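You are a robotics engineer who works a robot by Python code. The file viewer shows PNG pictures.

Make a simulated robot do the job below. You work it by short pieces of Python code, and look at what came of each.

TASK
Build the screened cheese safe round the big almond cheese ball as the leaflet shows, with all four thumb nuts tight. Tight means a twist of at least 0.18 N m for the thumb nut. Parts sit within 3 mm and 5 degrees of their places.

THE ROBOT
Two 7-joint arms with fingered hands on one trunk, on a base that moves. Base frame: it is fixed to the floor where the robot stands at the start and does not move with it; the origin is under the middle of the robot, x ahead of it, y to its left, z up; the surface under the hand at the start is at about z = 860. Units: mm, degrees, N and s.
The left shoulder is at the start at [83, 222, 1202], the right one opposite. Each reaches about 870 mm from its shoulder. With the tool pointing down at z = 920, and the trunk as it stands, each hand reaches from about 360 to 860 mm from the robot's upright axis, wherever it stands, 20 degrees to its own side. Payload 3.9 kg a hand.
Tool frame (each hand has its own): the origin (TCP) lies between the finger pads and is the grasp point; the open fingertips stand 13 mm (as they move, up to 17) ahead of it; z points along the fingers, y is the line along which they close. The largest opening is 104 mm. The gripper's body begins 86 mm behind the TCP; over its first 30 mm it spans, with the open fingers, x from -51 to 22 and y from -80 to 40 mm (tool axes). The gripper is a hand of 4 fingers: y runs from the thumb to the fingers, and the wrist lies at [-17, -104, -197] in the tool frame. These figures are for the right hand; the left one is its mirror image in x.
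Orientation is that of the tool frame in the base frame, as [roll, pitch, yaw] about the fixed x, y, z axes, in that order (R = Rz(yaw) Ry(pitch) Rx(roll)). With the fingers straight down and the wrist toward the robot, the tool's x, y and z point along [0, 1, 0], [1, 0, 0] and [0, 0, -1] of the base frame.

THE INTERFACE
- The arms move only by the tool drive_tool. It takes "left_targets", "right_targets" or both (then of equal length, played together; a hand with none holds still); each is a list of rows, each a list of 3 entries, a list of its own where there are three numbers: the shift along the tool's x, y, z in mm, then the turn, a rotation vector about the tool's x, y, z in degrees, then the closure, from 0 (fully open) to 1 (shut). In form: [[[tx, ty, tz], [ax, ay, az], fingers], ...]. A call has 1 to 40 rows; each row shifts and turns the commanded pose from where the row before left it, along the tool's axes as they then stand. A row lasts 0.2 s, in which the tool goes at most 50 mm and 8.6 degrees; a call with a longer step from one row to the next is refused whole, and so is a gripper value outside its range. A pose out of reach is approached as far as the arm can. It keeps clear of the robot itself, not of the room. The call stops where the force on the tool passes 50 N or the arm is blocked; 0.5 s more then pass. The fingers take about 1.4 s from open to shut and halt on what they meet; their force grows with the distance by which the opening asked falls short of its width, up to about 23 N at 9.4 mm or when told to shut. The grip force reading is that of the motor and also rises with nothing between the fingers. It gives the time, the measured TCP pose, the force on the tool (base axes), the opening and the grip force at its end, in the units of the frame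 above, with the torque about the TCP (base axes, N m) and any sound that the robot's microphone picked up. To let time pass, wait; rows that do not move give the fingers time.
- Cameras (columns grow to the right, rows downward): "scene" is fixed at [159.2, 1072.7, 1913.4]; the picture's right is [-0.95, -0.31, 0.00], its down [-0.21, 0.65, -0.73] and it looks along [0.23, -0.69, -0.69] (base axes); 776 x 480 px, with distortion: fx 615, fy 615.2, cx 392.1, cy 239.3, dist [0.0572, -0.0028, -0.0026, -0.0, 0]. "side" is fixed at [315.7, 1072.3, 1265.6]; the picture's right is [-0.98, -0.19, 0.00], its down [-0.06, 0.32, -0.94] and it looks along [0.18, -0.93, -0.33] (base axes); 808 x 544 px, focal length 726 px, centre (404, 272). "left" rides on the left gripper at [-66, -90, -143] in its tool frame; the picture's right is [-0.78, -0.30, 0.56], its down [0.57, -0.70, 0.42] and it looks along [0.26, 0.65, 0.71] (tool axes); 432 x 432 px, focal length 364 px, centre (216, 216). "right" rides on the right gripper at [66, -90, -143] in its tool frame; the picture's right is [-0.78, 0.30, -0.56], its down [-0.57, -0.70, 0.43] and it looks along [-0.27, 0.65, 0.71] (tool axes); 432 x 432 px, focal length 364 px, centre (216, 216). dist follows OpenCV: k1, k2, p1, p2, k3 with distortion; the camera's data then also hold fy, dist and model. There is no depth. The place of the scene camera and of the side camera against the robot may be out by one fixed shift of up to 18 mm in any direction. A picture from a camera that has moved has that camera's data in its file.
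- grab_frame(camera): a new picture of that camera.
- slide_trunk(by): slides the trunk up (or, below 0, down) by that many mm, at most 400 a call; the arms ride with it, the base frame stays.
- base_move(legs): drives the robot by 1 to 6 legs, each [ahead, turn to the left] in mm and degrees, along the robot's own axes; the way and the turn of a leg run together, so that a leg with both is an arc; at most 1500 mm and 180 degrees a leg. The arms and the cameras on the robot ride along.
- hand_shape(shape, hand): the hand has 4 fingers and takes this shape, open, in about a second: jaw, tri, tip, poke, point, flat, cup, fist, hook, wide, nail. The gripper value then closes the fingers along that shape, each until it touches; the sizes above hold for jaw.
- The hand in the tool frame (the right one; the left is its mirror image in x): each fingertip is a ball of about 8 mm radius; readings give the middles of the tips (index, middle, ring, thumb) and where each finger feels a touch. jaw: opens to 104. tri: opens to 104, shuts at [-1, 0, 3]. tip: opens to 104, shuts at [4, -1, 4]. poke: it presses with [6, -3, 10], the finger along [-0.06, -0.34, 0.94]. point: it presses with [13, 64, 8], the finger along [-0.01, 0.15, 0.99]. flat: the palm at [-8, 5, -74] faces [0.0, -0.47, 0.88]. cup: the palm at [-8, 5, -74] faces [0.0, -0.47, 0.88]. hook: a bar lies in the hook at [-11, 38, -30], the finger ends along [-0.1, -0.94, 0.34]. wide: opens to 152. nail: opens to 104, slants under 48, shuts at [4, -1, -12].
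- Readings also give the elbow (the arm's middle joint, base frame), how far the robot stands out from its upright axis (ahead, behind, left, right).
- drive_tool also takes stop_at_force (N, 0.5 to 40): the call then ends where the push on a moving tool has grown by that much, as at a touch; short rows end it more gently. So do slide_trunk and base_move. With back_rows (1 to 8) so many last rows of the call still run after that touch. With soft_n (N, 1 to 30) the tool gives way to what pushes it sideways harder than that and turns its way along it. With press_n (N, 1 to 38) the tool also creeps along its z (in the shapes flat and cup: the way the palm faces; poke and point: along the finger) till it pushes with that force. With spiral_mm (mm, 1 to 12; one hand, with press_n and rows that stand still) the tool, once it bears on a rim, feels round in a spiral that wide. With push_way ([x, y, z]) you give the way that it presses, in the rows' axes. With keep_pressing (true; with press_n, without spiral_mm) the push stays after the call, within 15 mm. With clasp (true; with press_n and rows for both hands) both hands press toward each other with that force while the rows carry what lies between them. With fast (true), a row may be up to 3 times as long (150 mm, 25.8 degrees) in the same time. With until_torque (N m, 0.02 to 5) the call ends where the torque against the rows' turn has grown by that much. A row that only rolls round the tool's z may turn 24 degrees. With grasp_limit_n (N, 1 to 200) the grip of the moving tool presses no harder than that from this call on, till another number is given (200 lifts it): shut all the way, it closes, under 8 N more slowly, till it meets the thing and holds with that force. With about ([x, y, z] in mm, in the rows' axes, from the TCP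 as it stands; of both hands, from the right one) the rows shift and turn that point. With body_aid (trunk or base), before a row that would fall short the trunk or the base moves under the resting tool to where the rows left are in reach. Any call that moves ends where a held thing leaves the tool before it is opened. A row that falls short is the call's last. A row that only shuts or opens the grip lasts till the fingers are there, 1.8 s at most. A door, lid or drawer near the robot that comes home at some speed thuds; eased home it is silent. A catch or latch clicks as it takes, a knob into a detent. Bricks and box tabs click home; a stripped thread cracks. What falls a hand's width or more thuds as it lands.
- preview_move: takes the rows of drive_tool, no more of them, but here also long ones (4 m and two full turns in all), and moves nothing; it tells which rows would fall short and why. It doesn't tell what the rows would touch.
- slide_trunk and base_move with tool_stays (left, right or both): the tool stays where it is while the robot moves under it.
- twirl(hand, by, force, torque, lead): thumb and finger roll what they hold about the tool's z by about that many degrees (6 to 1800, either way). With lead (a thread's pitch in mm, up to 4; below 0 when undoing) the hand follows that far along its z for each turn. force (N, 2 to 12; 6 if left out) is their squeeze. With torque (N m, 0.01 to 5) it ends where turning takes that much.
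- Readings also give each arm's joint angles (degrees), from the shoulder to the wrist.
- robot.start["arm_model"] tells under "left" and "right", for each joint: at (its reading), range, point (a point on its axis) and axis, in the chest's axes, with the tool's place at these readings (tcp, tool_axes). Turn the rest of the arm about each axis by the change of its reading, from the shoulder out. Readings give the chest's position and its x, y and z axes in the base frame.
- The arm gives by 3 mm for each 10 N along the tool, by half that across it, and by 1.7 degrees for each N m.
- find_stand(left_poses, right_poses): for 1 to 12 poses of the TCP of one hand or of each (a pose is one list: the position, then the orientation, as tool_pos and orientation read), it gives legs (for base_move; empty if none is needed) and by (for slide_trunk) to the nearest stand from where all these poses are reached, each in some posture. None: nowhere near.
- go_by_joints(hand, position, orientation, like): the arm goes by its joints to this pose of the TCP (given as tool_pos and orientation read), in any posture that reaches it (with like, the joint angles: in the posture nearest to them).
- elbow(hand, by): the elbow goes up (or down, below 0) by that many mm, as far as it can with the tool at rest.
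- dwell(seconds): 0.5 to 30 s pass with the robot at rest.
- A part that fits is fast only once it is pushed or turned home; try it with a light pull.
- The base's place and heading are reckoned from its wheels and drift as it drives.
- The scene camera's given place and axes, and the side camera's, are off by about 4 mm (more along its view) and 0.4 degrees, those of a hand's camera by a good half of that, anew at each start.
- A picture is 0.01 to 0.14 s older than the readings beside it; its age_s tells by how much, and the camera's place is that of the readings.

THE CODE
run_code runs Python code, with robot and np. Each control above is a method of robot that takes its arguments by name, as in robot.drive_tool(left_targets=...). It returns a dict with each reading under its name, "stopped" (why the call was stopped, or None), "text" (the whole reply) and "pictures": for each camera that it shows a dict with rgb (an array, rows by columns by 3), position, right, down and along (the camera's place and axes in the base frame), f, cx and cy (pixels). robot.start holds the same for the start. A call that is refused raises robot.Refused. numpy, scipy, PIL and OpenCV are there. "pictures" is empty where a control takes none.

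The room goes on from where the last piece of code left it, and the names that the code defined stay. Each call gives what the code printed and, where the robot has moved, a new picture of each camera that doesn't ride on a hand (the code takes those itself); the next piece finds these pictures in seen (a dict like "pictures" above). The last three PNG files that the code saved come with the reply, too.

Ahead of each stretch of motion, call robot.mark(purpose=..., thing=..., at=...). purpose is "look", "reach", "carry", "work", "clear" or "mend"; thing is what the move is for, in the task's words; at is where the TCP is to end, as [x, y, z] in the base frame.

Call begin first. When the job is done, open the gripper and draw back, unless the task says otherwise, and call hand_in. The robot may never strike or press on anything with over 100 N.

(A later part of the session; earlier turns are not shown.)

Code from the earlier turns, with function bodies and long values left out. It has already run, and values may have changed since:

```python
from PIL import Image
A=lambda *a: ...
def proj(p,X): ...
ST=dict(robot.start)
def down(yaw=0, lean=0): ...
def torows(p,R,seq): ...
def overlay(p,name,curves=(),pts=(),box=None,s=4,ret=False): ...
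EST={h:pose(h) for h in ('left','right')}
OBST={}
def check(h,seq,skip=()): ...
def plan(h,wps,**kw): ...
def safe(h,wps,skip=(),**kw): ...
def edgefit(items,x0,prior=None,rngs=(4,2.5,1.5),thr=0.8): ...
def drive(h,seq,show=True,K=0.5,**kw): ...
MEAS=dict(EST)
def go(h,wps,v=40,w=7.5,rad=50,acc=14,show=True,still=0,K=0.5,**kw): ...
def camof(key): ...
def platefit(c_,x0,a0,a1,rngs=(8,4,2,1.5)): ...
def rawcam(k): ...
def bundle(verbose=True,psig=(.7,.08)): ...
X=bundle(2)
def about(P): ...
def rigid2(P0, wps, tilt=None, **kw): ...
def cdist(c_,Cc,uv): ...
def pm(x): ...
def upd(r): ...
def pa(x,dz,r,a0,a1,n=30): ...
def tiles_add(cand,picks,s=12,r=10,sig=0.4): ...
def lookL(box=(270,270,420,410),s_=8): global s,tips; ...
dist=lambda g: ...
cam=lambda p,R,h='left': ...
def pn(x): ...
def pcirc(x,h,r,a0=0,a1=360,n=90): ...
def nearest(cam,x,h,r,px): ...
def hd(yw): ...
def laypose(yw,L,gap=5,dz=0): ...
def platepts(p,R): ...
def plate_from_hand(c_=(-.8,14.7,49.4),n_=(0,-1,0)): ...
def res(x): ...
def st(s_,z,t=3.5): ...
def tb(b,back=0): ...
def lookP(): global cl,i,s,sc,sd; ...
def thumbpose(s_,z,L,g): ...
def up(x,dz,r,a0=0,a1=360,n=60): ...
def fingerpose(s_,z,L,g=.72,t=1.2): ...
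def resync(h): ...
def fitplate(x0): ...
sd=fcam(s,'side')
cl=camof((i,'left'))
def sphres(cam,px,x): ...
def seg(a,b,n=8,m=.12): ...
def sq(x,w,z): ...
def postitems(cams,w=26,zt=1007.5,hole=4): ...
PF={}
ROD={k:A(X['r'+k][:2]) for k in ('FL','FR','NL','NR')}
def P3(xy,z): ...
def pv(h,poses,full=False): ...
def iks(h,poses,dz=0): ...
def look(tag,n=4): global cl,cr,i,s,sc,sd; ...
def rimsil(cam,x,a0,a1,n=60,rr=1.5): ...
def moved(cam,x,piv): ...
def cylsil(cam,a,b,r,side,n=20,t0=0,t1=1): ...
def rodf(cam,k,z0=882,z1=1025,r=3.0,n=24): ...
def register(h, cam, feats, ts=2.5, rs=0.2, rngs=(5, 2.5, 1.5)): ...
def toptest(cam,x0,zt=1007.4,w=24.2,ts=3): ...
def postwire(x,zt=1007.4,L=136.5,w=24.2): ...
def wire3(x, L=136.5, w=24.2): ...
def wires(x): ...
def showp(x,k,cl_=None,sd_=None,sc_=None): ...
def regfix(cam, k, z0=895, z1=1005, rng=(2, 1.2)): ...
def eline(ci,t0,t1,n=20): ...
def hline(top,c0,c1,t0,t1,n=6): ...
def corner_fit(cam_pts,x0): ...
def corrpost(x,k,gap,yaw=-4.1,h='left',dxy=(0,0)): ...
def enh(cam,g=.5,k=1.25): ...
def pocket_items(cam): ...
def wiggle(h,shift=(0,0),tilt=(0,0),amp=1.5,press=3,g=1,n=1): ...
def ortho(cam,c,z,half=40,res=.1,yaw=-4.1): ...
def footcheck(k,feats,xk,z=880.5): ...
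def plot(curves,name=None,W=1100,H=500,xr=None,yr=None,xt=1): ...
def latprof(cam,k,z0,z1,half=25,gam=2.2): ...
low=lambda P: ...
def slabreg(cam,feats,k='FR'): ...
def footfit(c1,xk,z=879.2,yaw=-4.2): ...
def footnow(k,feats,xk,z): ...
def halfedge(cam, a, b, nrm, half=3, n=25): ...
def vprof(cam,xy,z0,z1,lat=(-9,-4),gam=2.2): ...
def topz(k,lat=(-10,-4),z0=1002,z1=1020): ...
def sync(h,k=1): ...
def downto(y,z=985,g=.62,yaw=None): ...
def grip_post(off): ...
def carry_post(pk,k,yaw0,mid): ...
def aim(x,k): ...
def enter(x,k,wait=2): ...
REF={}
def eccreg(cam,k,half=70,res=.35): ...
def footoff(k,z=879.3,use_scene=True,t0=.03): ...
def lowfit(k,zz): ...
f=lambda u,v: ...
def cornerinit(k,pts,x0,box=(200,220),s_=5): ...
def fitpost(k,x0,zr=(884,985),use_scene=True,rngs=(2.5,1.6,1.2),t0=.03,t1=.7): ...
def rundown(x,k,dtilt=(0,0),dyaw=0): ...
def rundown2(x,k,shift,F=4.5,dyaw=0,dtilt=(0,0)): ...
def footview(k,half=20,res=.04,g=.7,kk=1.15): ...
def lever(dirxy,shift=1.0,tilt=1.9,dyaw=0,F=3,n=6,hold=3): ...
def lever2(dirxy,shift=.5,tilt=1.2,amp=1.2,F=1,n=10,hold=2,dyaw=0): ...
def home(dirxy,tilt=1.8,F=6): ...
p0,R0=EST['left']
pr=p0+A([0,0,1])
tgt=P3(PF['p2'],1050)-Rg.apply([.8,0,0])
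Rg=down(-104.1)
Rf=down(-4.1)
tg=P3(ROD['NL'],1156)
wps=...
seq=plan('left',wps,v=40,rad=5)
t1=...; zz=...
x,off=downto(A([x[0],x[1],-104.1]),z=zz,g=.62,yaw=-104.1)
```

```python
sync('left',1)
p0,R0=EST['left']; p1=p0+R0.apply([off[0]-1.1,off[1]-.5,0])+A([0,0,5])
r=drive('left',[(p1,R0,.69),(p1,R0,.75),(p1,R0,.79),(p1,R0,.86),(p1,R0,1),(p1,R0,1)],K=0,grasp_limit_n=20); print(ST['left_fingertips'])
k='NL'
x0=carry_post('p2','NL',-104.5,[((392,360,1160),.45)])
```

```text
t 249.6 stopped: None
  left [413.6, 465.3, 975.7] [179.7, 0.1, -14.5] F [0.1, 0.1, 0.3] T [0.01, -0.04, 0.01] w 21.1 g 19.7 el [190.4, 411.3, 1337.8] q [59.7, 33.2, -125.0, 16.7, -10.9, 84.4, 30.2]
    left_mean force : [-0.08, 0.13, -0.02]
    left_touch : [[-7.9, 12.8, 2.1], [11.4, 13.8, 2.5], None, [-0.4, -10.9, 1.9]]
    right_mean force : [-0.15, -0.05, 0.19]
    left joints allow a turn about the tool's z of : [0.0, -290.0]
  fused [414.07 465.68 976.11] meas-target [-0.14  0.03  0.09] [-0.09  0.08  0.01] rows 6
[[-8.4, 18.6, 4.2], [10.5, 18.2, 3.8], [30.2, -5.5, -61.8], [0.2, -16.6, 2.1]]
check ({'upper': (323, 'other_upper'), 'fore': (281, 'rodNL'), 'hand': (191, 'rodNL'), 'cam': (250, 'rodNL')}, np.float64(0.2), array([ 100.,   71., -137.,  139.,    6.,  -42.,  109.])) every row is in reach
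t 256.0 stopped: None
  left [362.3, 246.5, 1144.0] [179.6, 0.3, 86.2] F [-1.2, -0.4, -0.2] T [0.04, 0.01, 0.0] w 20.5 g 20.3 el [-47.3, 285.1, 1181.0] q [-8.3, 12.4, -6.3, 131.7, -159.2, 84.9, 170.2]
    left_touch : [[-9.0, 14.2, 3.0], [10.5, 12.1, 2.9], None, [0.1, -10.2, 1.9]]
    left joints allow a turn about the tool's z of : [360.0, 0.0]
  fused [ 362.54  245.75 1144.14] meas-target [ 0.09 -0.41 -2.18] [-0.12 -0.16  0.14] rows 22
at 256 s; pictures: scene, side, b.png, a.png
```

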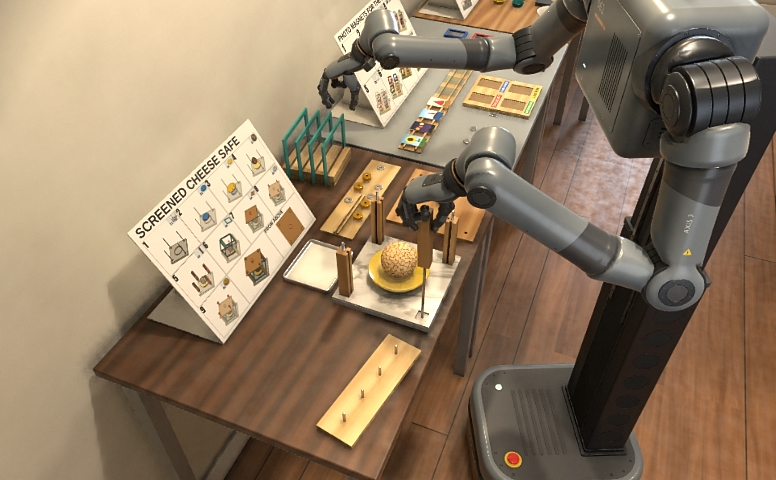

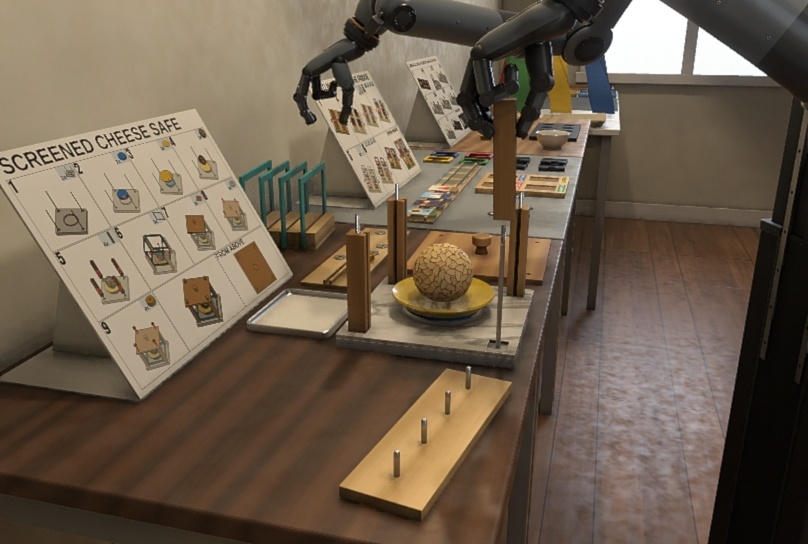

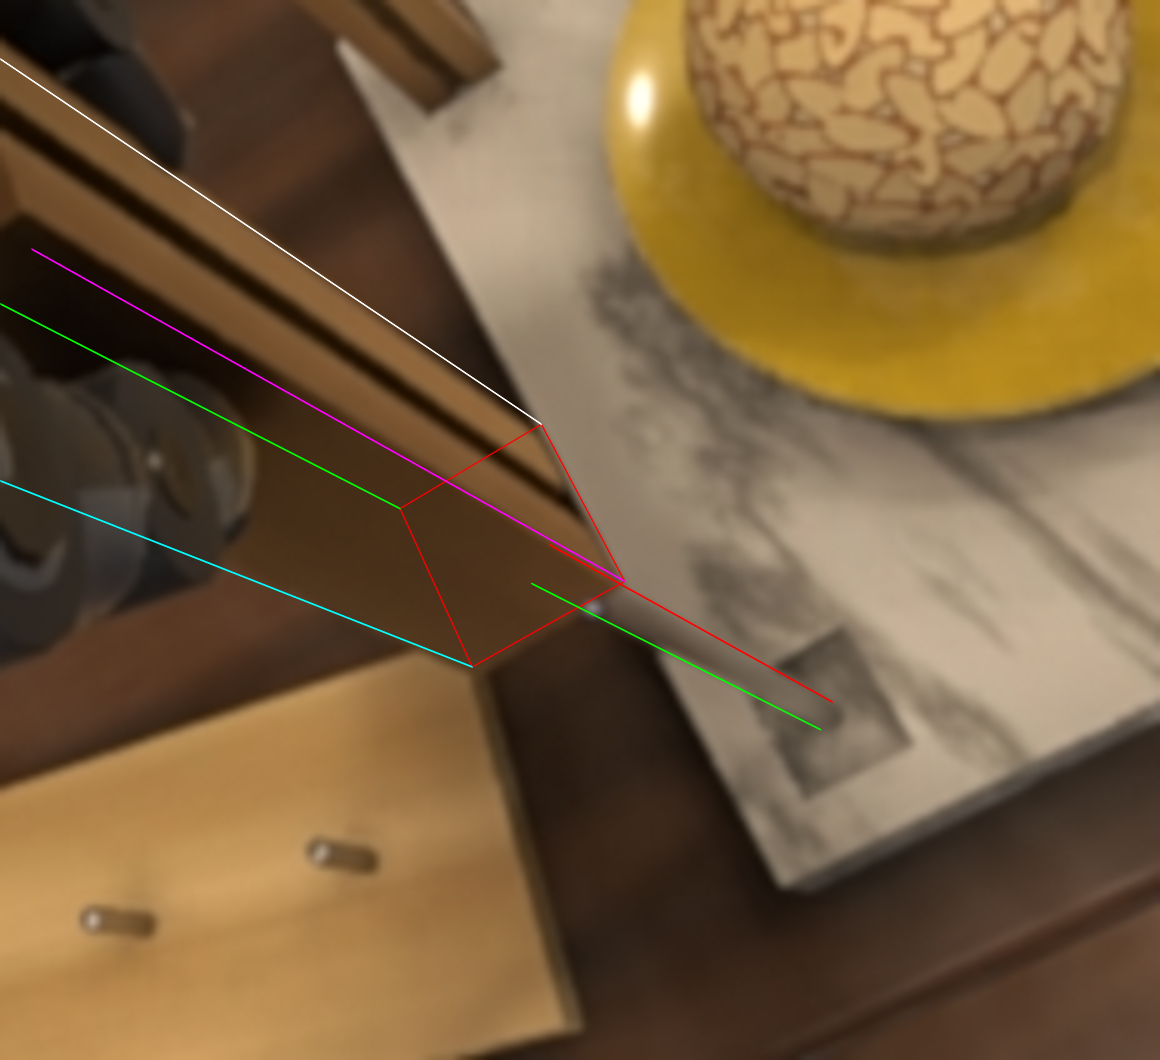

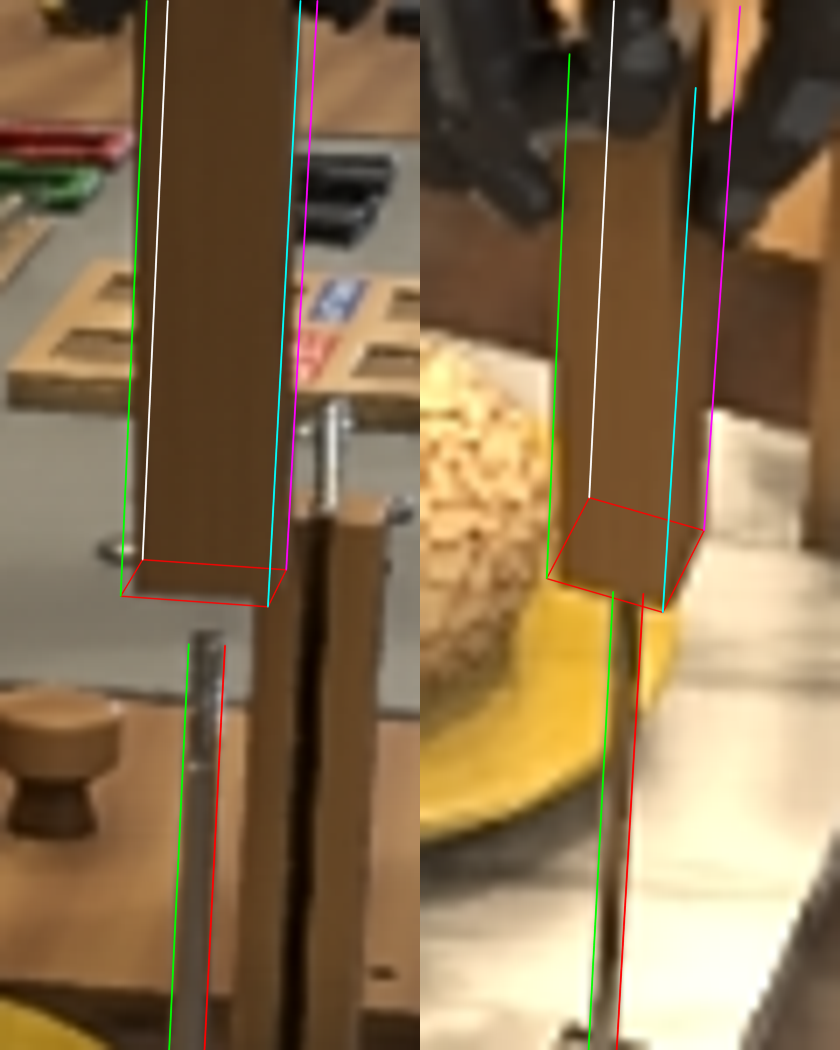

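```python
x=fitpost(k,x0+A([-1.6,0,.7,0,2,0]),rngs=(2.5,1.6,1.2),t1=.6)
print({j['name'] if 'name' in j else n:j['range'] for n,j in enumerate(robot.start['arm_model']['left']['joints'])} if 'joints' in robot.start['arm_model']['left'] else robot.start['arm_model']['left'])
p1,R1,xe=corrpost(x,k,3.5)
seq=plan('left',[(p1,R1,1),(p1-A([0,0,162]),R1,1)],v=12,rad=1); print(robot.preview_move(left_targets=torows(*EST['left'],seq))['text']); print(check('left',seq,('rodNL',)))
```

```text
reg [-0.48  0.13  2.57] [0.15 0.02 2.88] [ 0.19 -0.02  2.71]
post [ 361.96  246.3  1041.04    0.37    2.42   -2.94   23.75  134.96] 0.10616666230908153 sd [0.11 0.11 0.22 0.09 0.12 0.26 0.08 0.2 ] 
 bottom - rod top [-0.48  0.14  9.33]
[-0.01, -0.04, -0.05, 0.63, -0.04, 0.14, 0.34, 0.37, 0.05, -0.15, -0.25, -0.08, 0.03, -0.18]
{'at': [39.5, 37.29, -6.56, 120.12, 36.83, -112.36, 33.81], 'range': [[-66.0, 170.0], [-23.0, 147.0], [-147.0, 147.0], [2.0, 144.0], [-164.0, 164.0], [-115.0, 115.0], [-172.0, 172.0]], 'point': [[69.8, 153.5, 0.1], [82.8, 221.7, 4.6], [134.7, 268.7, -46.7], [279.2, 370.2, -150.0], [348.4, 323.8, -73.5], [464.9, 255.7, 124.7], [498.0, 255.7, 80.7]], 'axis': [[0.0001, -0.9553, -0.2955], [0.7715, -0.188, 0.6079], [-0.5975, -0.5424, 0.5906], [0.1291, -0.792, -0.5968], [-0.3847, 0.5147, -0.7662], [-0.4444, -0.8308, -0.3349], [-0.6019, 0.0, 0.7986]], 'slides': [False, False, False, False, False, False, False], 'tcp': [569.4, 238.9, -71.9], 'tool_axes': [[0.0001, 1.0, 0.0], [1.0, -0.0001, 0.0001], [0.0001, 0.0, -1.0]]}
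every row is in reach
left fingertips at the last pose, as now bent (base frame): [[377.0, 238.0, 974.0], [378.0, 257.0, 975.0], [353.0, 279.0, 1041.0], [343.0, 249.0, 974.0]]
({'upper': (330, 'other_upper'), 'fore': (222, 'rodNR'), 'hand': (154, 'ball'), 'cam': (147, 'rodNR')}, np.float64(0.1), array([ -18.,   14.,  -12.,  110., -157.,   52.,  160.]))
at 256 s; pictures: scene, side, b.png, a.png
```

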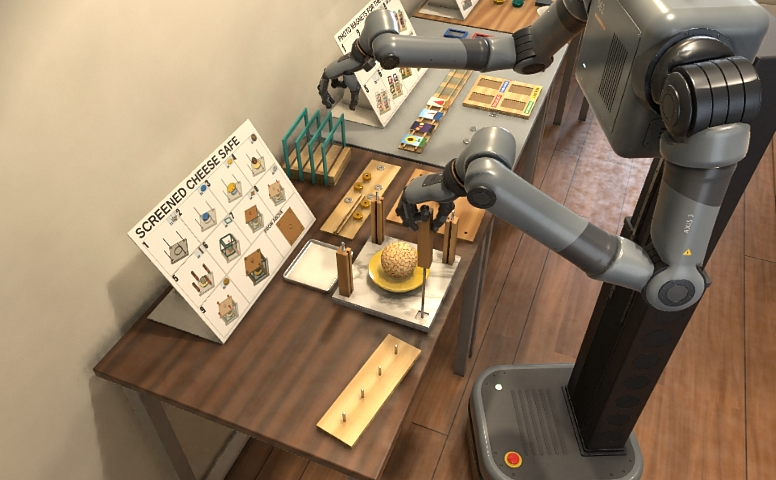

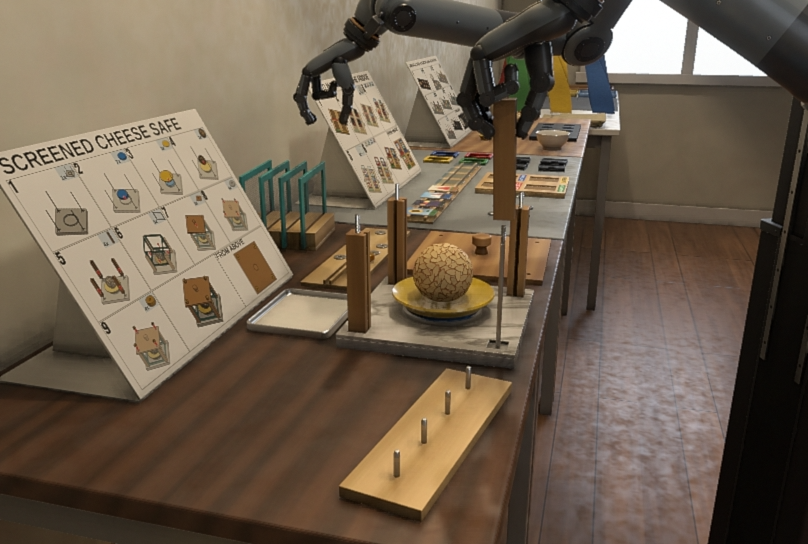

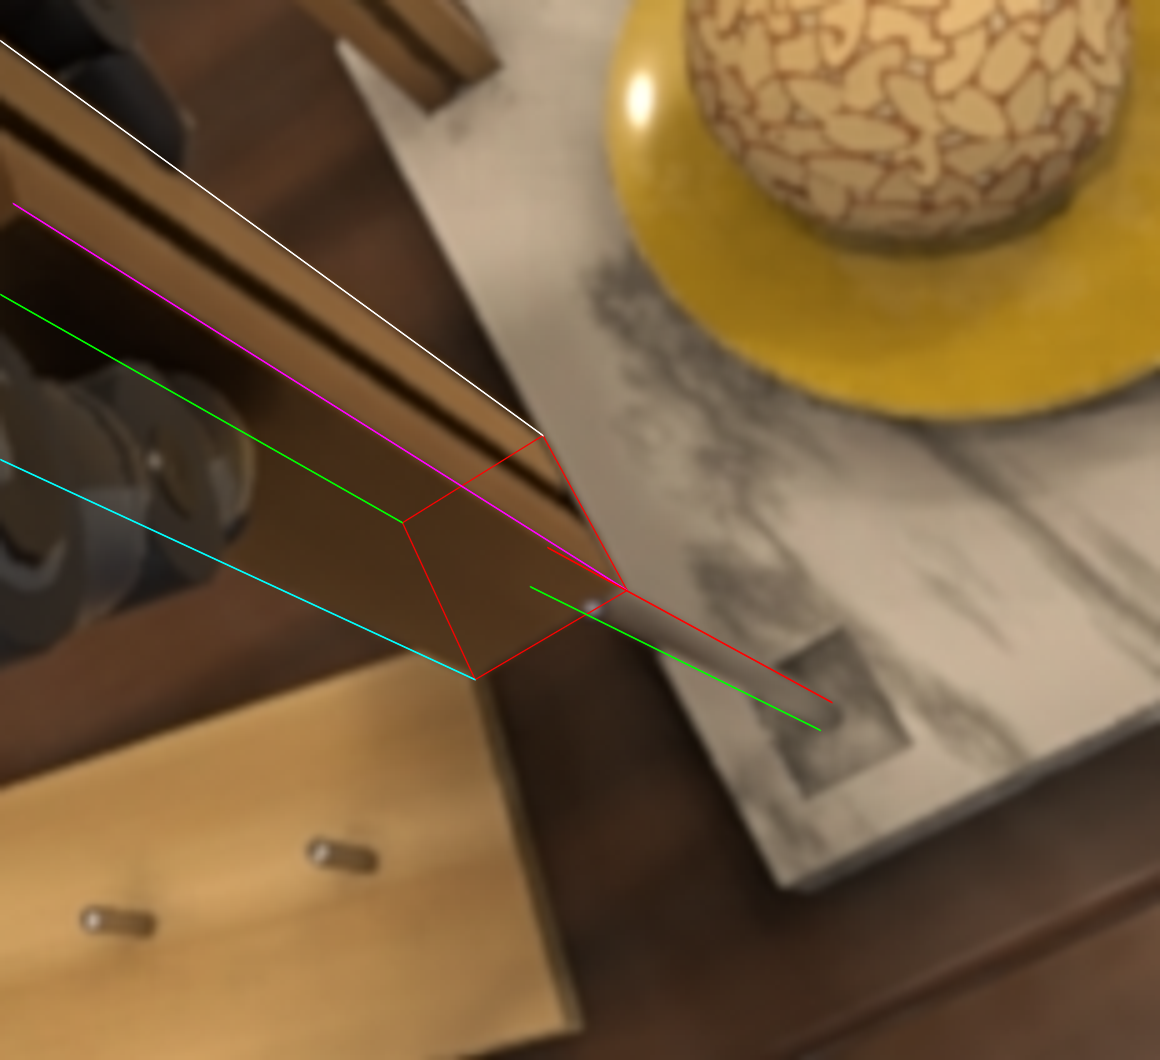

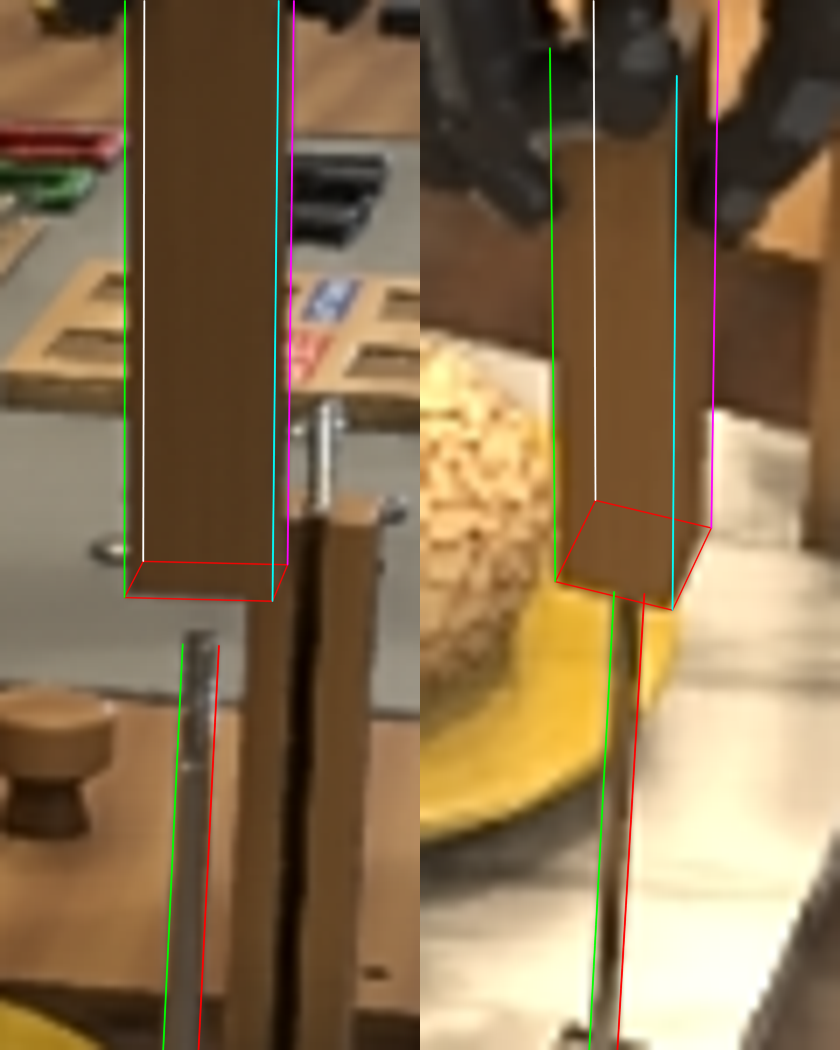

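```python
x=aim(x,k)
```

```text
t 257.1 stopped: None
  left [359.2, 247.1, 1137.1] [177.2, 0.0, 85.2] F [0.3, 0.6, -1.3] T [0.0, -0.01, -0.03] w 19.6 g 19.7 el [-64.9, 281.3, 1180.0] q [-11.4, 13.2, -6.1, 132.3, -157.5, 80.2, 168.2]
    left_touch : [[-8.3, 12.6, 4.7], [10.6, 12.8, 2.7], None, [0.3, -10.8, 3.5]]
    left joints allow a turn about the tool's z of : [360.0, 0.0]
  fused [ 359.05  246.97 1138.03] meas-target [ 0.48  0.21 -2.39] [ 0.23 -0.04  0.32] rows 5
reg [-0.64  0.05  2.81] [0.15 0.02 2.88] [ 0.21 -0.02  2.71]
post [ 364.44  247.45 1034.92    0.43   -1.17   -3.99   23.72  134.92] 0.1587959073268316 sd [0.13 0.12 0.22 0.1  0.12 0.26 0.07 0.22] 
 bottom - rod top [1.99 1.29 3.22]
[0.02, 0.01, -0.04, 0.51, -0.52, 0.27, 0.3, 0.37, 0.06, -0.13, -0.14, 0.07, -0.09, -0.16]
at 257 s; pictures: scene, side, b.png, a.png
```

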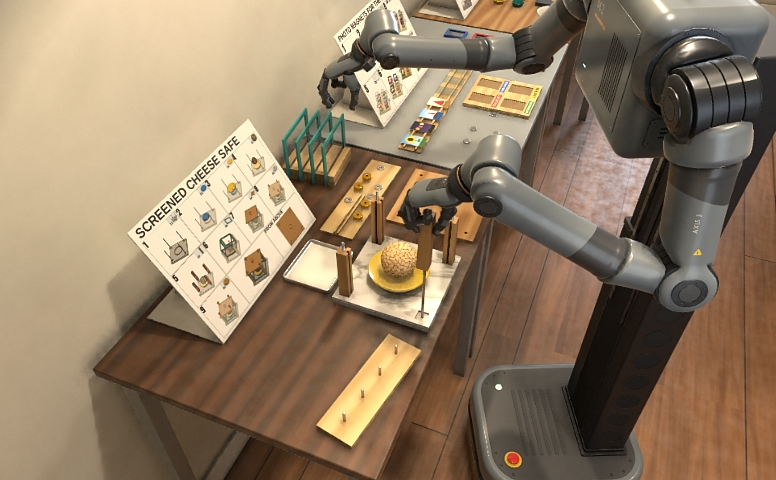

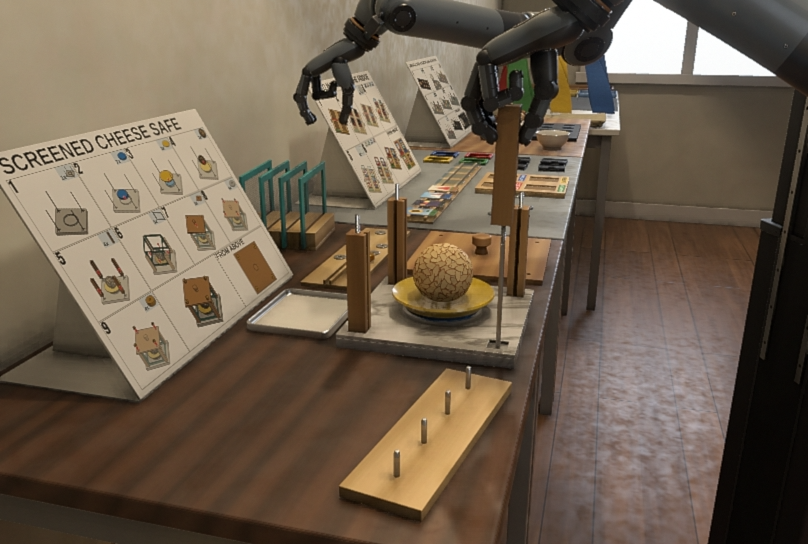

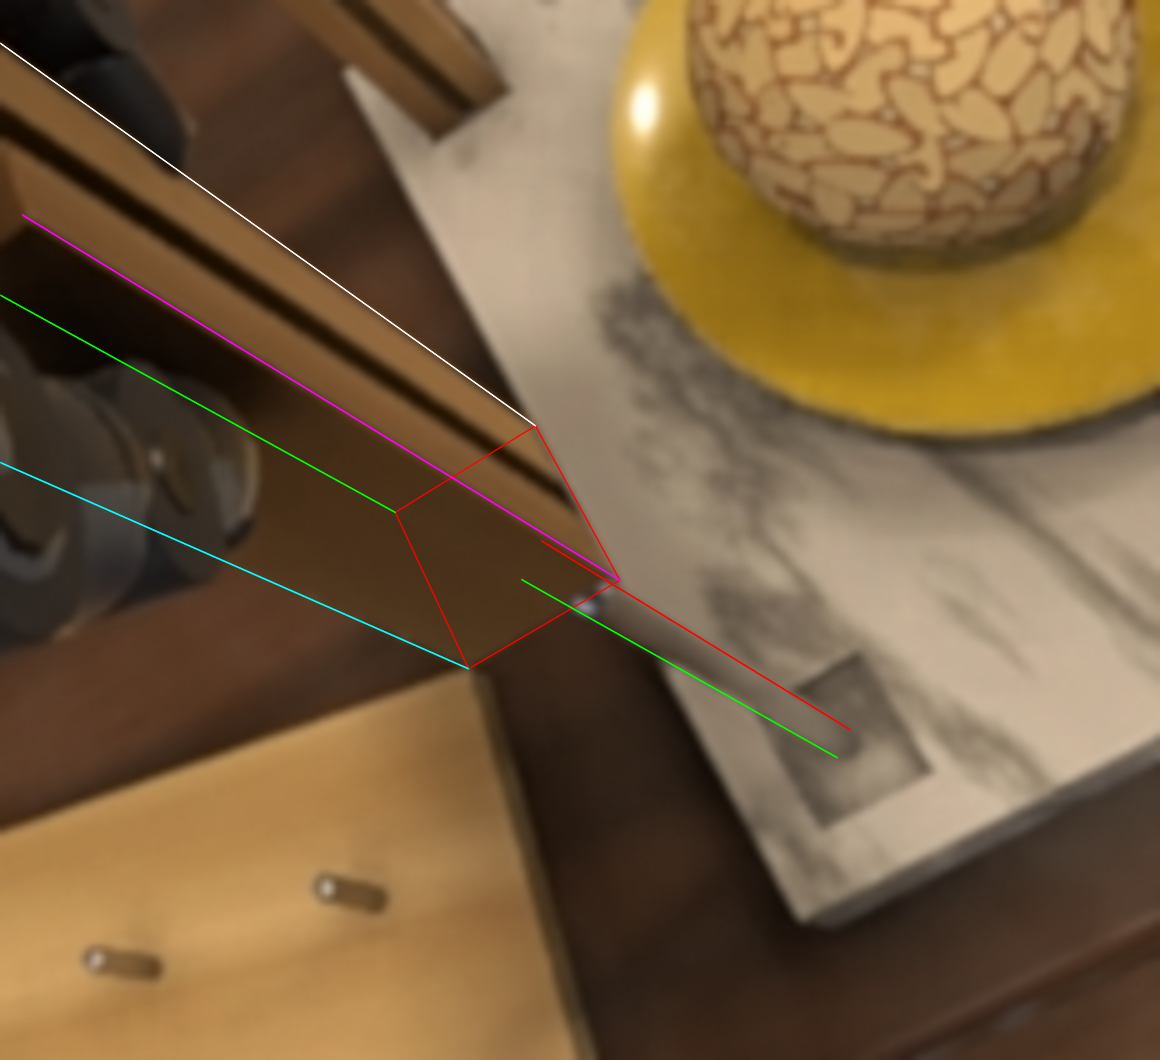

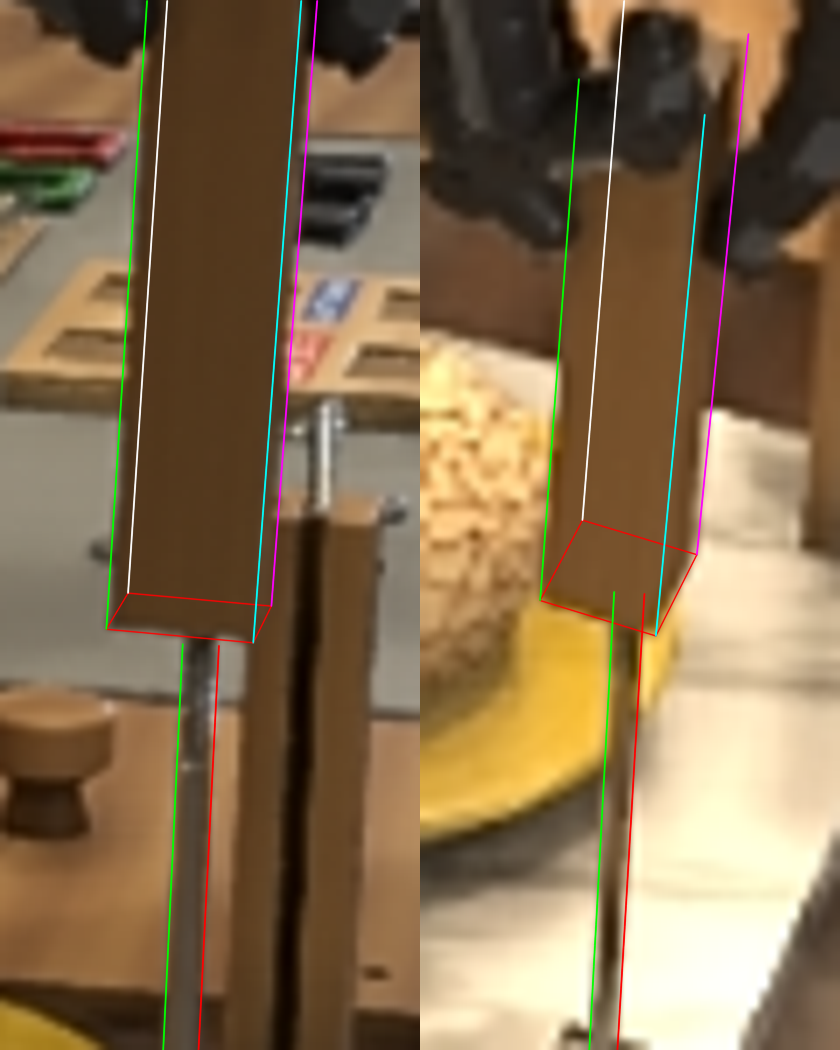

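```python
x=enter(x,k,wait=3)
```

```text
t 259.8 stopped: None
  left [359.0, 246.8, 1119.7] [178.3, 0.5, 85.2] F [-0.1, -1.0, -0.1] T [-0.01, 0.01, 0.02] w 19.6 g 20.0 el [-68.9, 279.9, 1180.8] q [-12.1, 13.1, -6.8, 129.6, -157.8, 78.0, 167.5]
    left_touch : [[-8.6, 13.0, 2.5], [10.6, 13.0, 3.2], None, [0.4, -11.1, 4.1]]
    left joints allow a turn about the tool's z of : [360.0, 0.0]
  fused [ 359.52  246.49 1119.28] meas-target [ 0.85  0.24 -2.  ] [ 0.28 -0.14  0.49] rows 11
reg [-0.1   0.04  2.92] [0.16 0.02 2.88] [ 0.19 -0.01  2.72]
post [ 362.93  246.71 1015.11   -0.27    0.31   -3.87   23.93  134.93] 0.18443867483631668 sd [0.14 0.12 0.27 0.1  0.13 0.28 0.09 0.24] 
 bottom - rod top [  0.49   0.55 -16.59]
[0.04, -0.01, 0.02, -0.1, -0.04, 0.42, 0.46, 0.32, 0.05, -0.2, -0.28, -0.04, -0.12, -0.31]
at 260 s; pictures: scene, side, b.png, a.png
```

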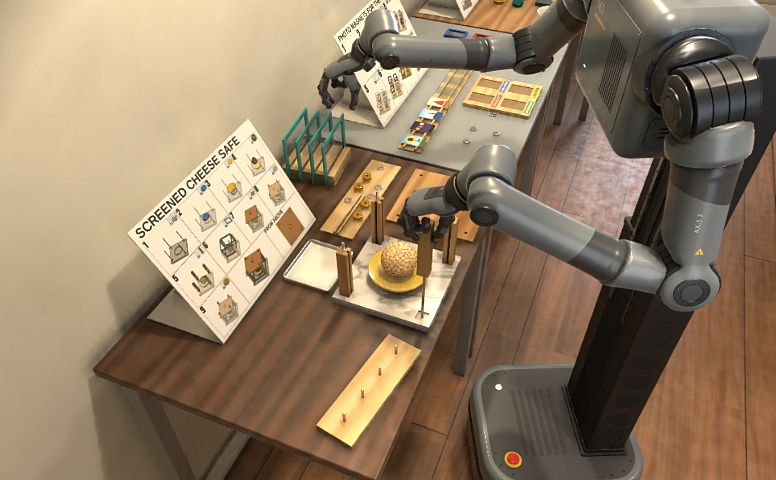

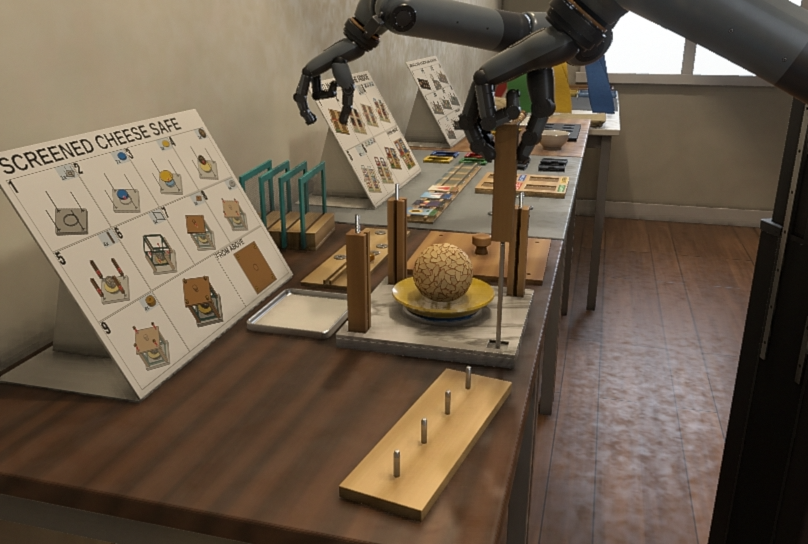

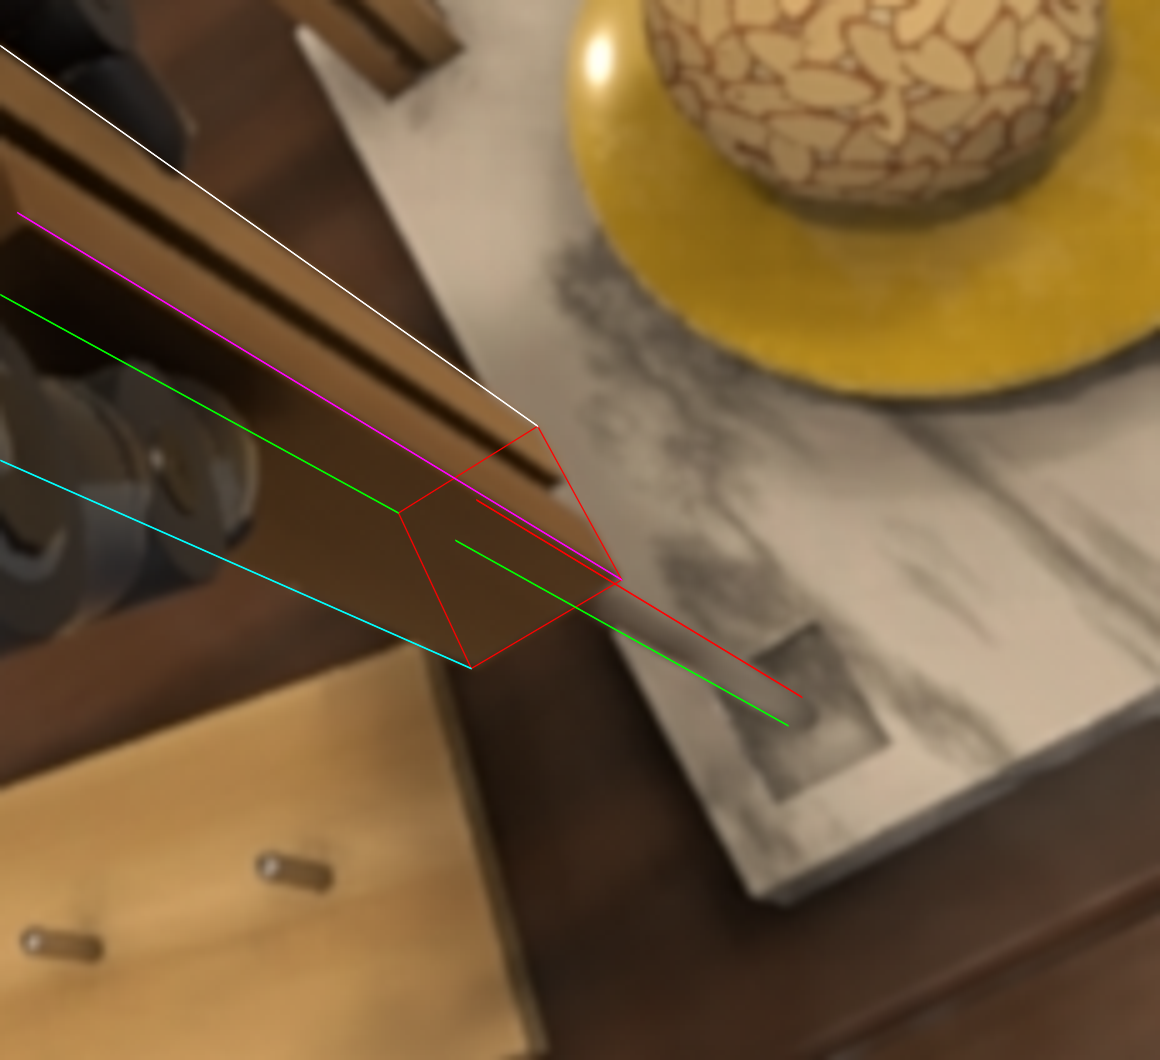

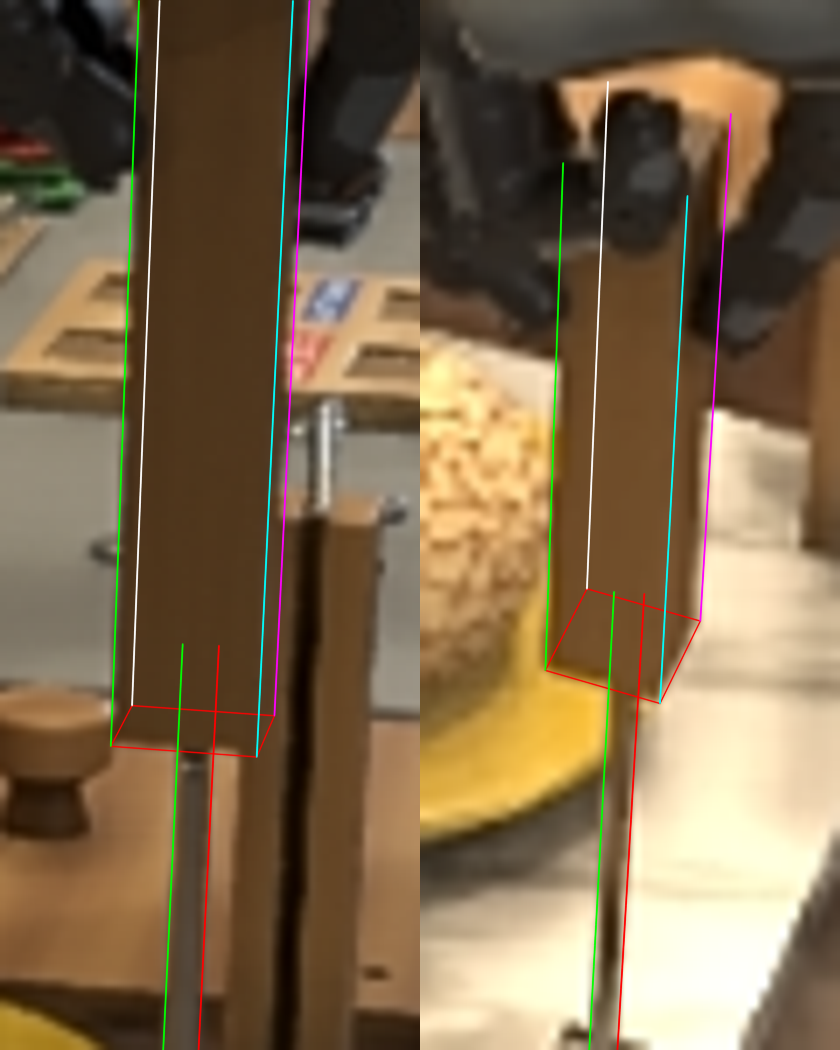

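```python
REF[k]=regfix(cl,k,884,965,rng=(3,2,1.2))[0]
rundown2(x,k,(-1.0,-1.0),dyaw=-.2,dtilt=(.25,-.3))
if abs(rundown.zrim-MEAS['left'][0][2])<7:
    x,off=footoff(k,z=879.2-max(0,rundown.zrim-MEAS['left'][0][2]-.5),t0=.05); Image.open('b.png').save('a.png'); footview(k)
```

```text
t 267.1 stopped: stopped in row 34 (left hand): the force on the tool changed by as much as was asked; the commanded pose now lies on the row's line, as far along as the tool got
  left [358.8, 245.0, 982.5] [177.9, 0.3, 84.7] F [1.6, 1.5, -0.2] T [0.04, 0.0, 0.01] w 19.9 g 19.9 el [-99.0, 268.6, 1185.6] q [-17.7, 13.9, -11.8, 110.6, -157.3, 53.4, 160.6]
    left_touch : [[-8.8, 14.3, 4.1], [10.8, 12.9, 2.9], None, [-1.6, -10.9, 2.3]]
    left joints allow a turn about the tool's z of : [340.0, 0.0]
    stopped in row 34 (left hand) : the force on the tool changed by as much as was asked; the commanded pose now lies on the row's line, as far along as the tool got
  fused [358.62 244.62 982.94] meas-target [ 0.94 -0.63  5.07] [ 0.22 -0.31  0.13] rows 36
below rim by 0.4261039095019896
ecc [-1.3  0.1 -0. ] 0.79 24113
foot off [-0.48, -0.75] z 878.9 tilt,yaw [-0.01, -0.27, -2.48] sd [0.19, 0.14, 0.47, 0.12, 0.2, 0.25]
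ecc [-1.3  0.1 -0. ] 0.79 24113
at 267 s; pictures: scene, side, a.png, b.png
```

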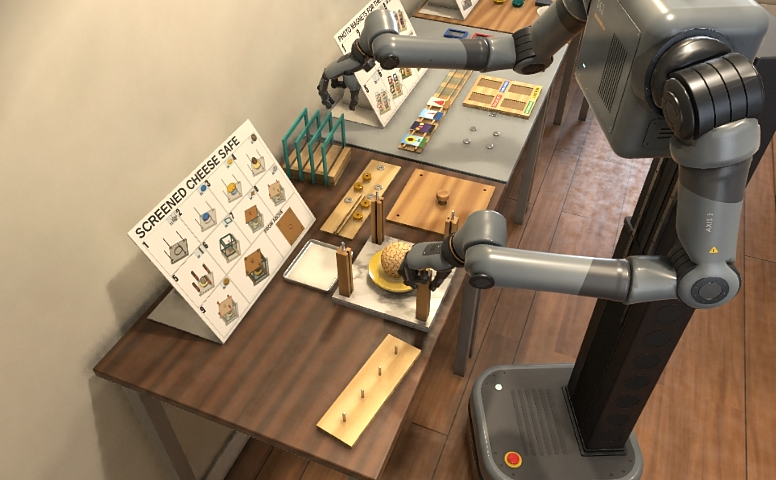

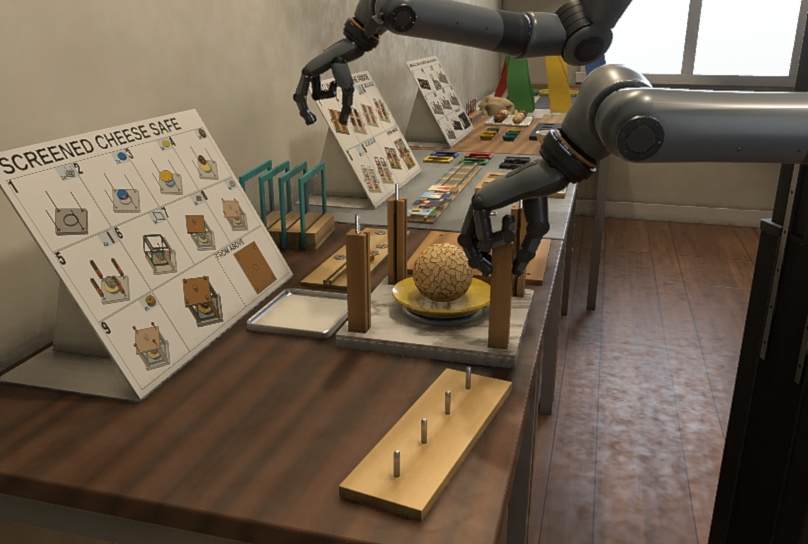

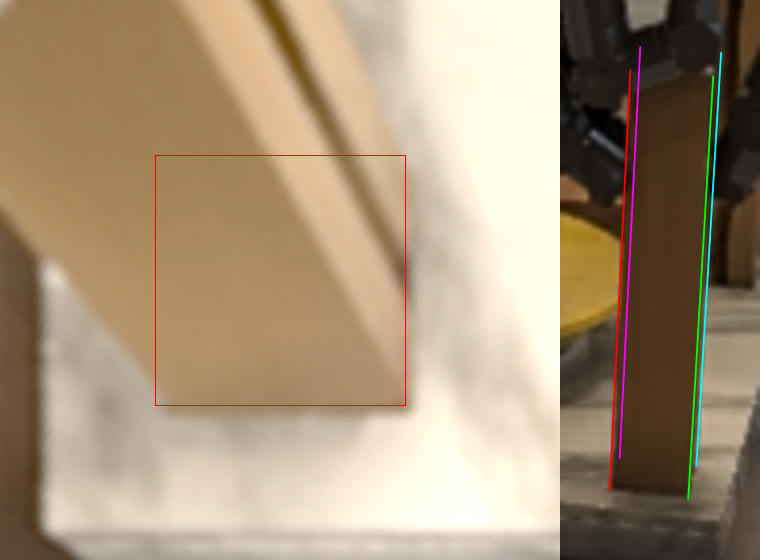

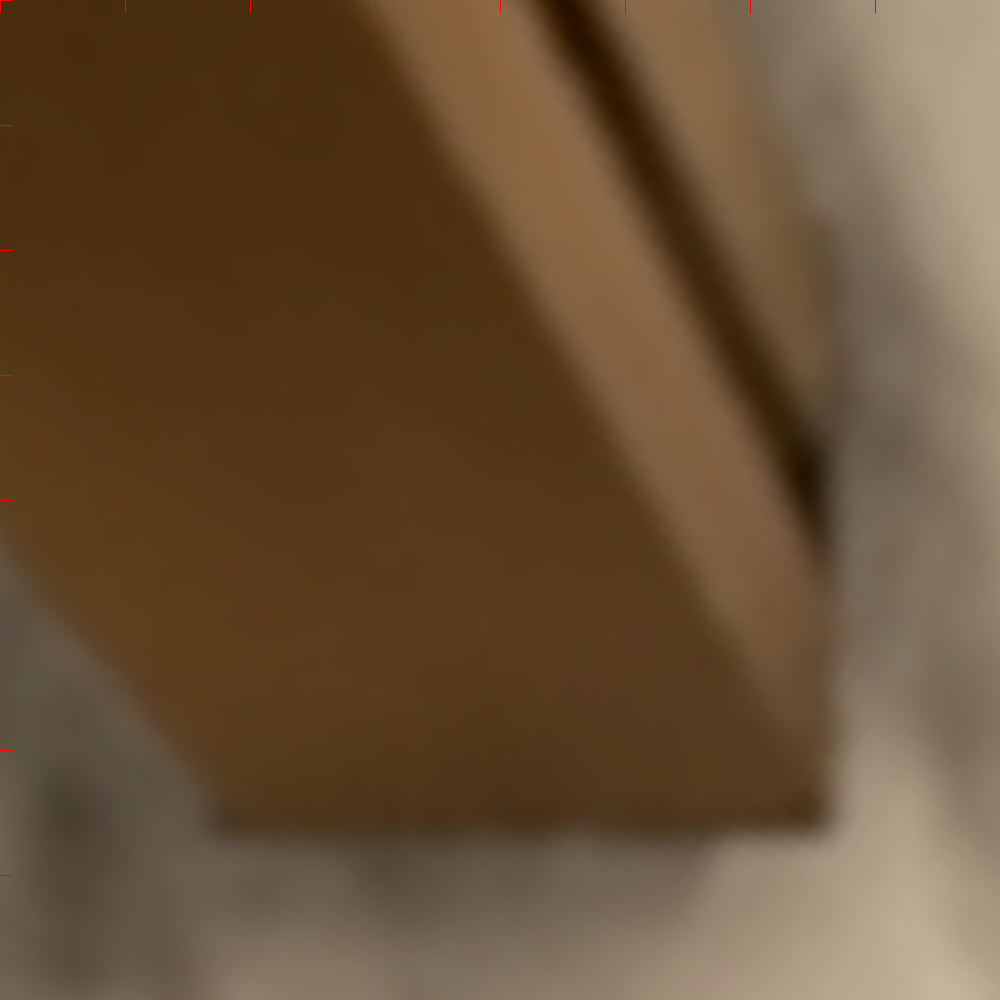

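```python
z,pr_=topz('NL',lat=(-6,6),z0=1000,z1=1022); print(np.c_[z,pr_][::10].round(3).tolist())
u=np.round(np.ravel(proj(sd,P3(ROD[k],950)))); o1=overlay(enh(sd),'a.png',[np.array(sq(np.r_[ROD[k],-4.1],24,1014.5)),np.array(sq(np.r_[X['bNL'][:2],-4.1],25,879.2))],box=(u[0]-30,u[1]-70,u[0]+30,u[1]+70),s=7,ret=True)
o2=overlay(enh(sd),'a.png',[],box=(u[0]-30,u[1]-70,u[0]+30,u[1]+70),s=7,ret=True)
Image.fromarray(np.hstack([o1,o2])).save('a.png')
c1=eccreg(cl,k); b,t=wire3(x,135,24); overlay(enh(c1),'b.png',[np.array(b),np.array(t)],box=(150,200,380,400),s=4.5)
```

```text
[[1000.0, 0.045], [1001.0, 0.045], [1002.0, 0.044], [1003.0, 0.043], [1004.0, 0.039], [1005.0, 0.036], [1006.0, 0.034], [1007.0, 0.031], [1008.0, 0.028], [1009.0, 0.028], [1010.0, 0.027], [1011.0, 0.027], [1012.0, 0.027], [1013.0, 0.027], [1014.0, 0.026], [1015.0, 0.02], [1016.0, 0.016], [1017.0, 0.012], [1018.0, 0.01], [1019.0, 0.008], [1020.0, 0.008], [1021.0, 0.009]]
ecc [-1.3  0.1 -0. ] 0.79 24113
at 267 s; pictures: a.png, b.png
```

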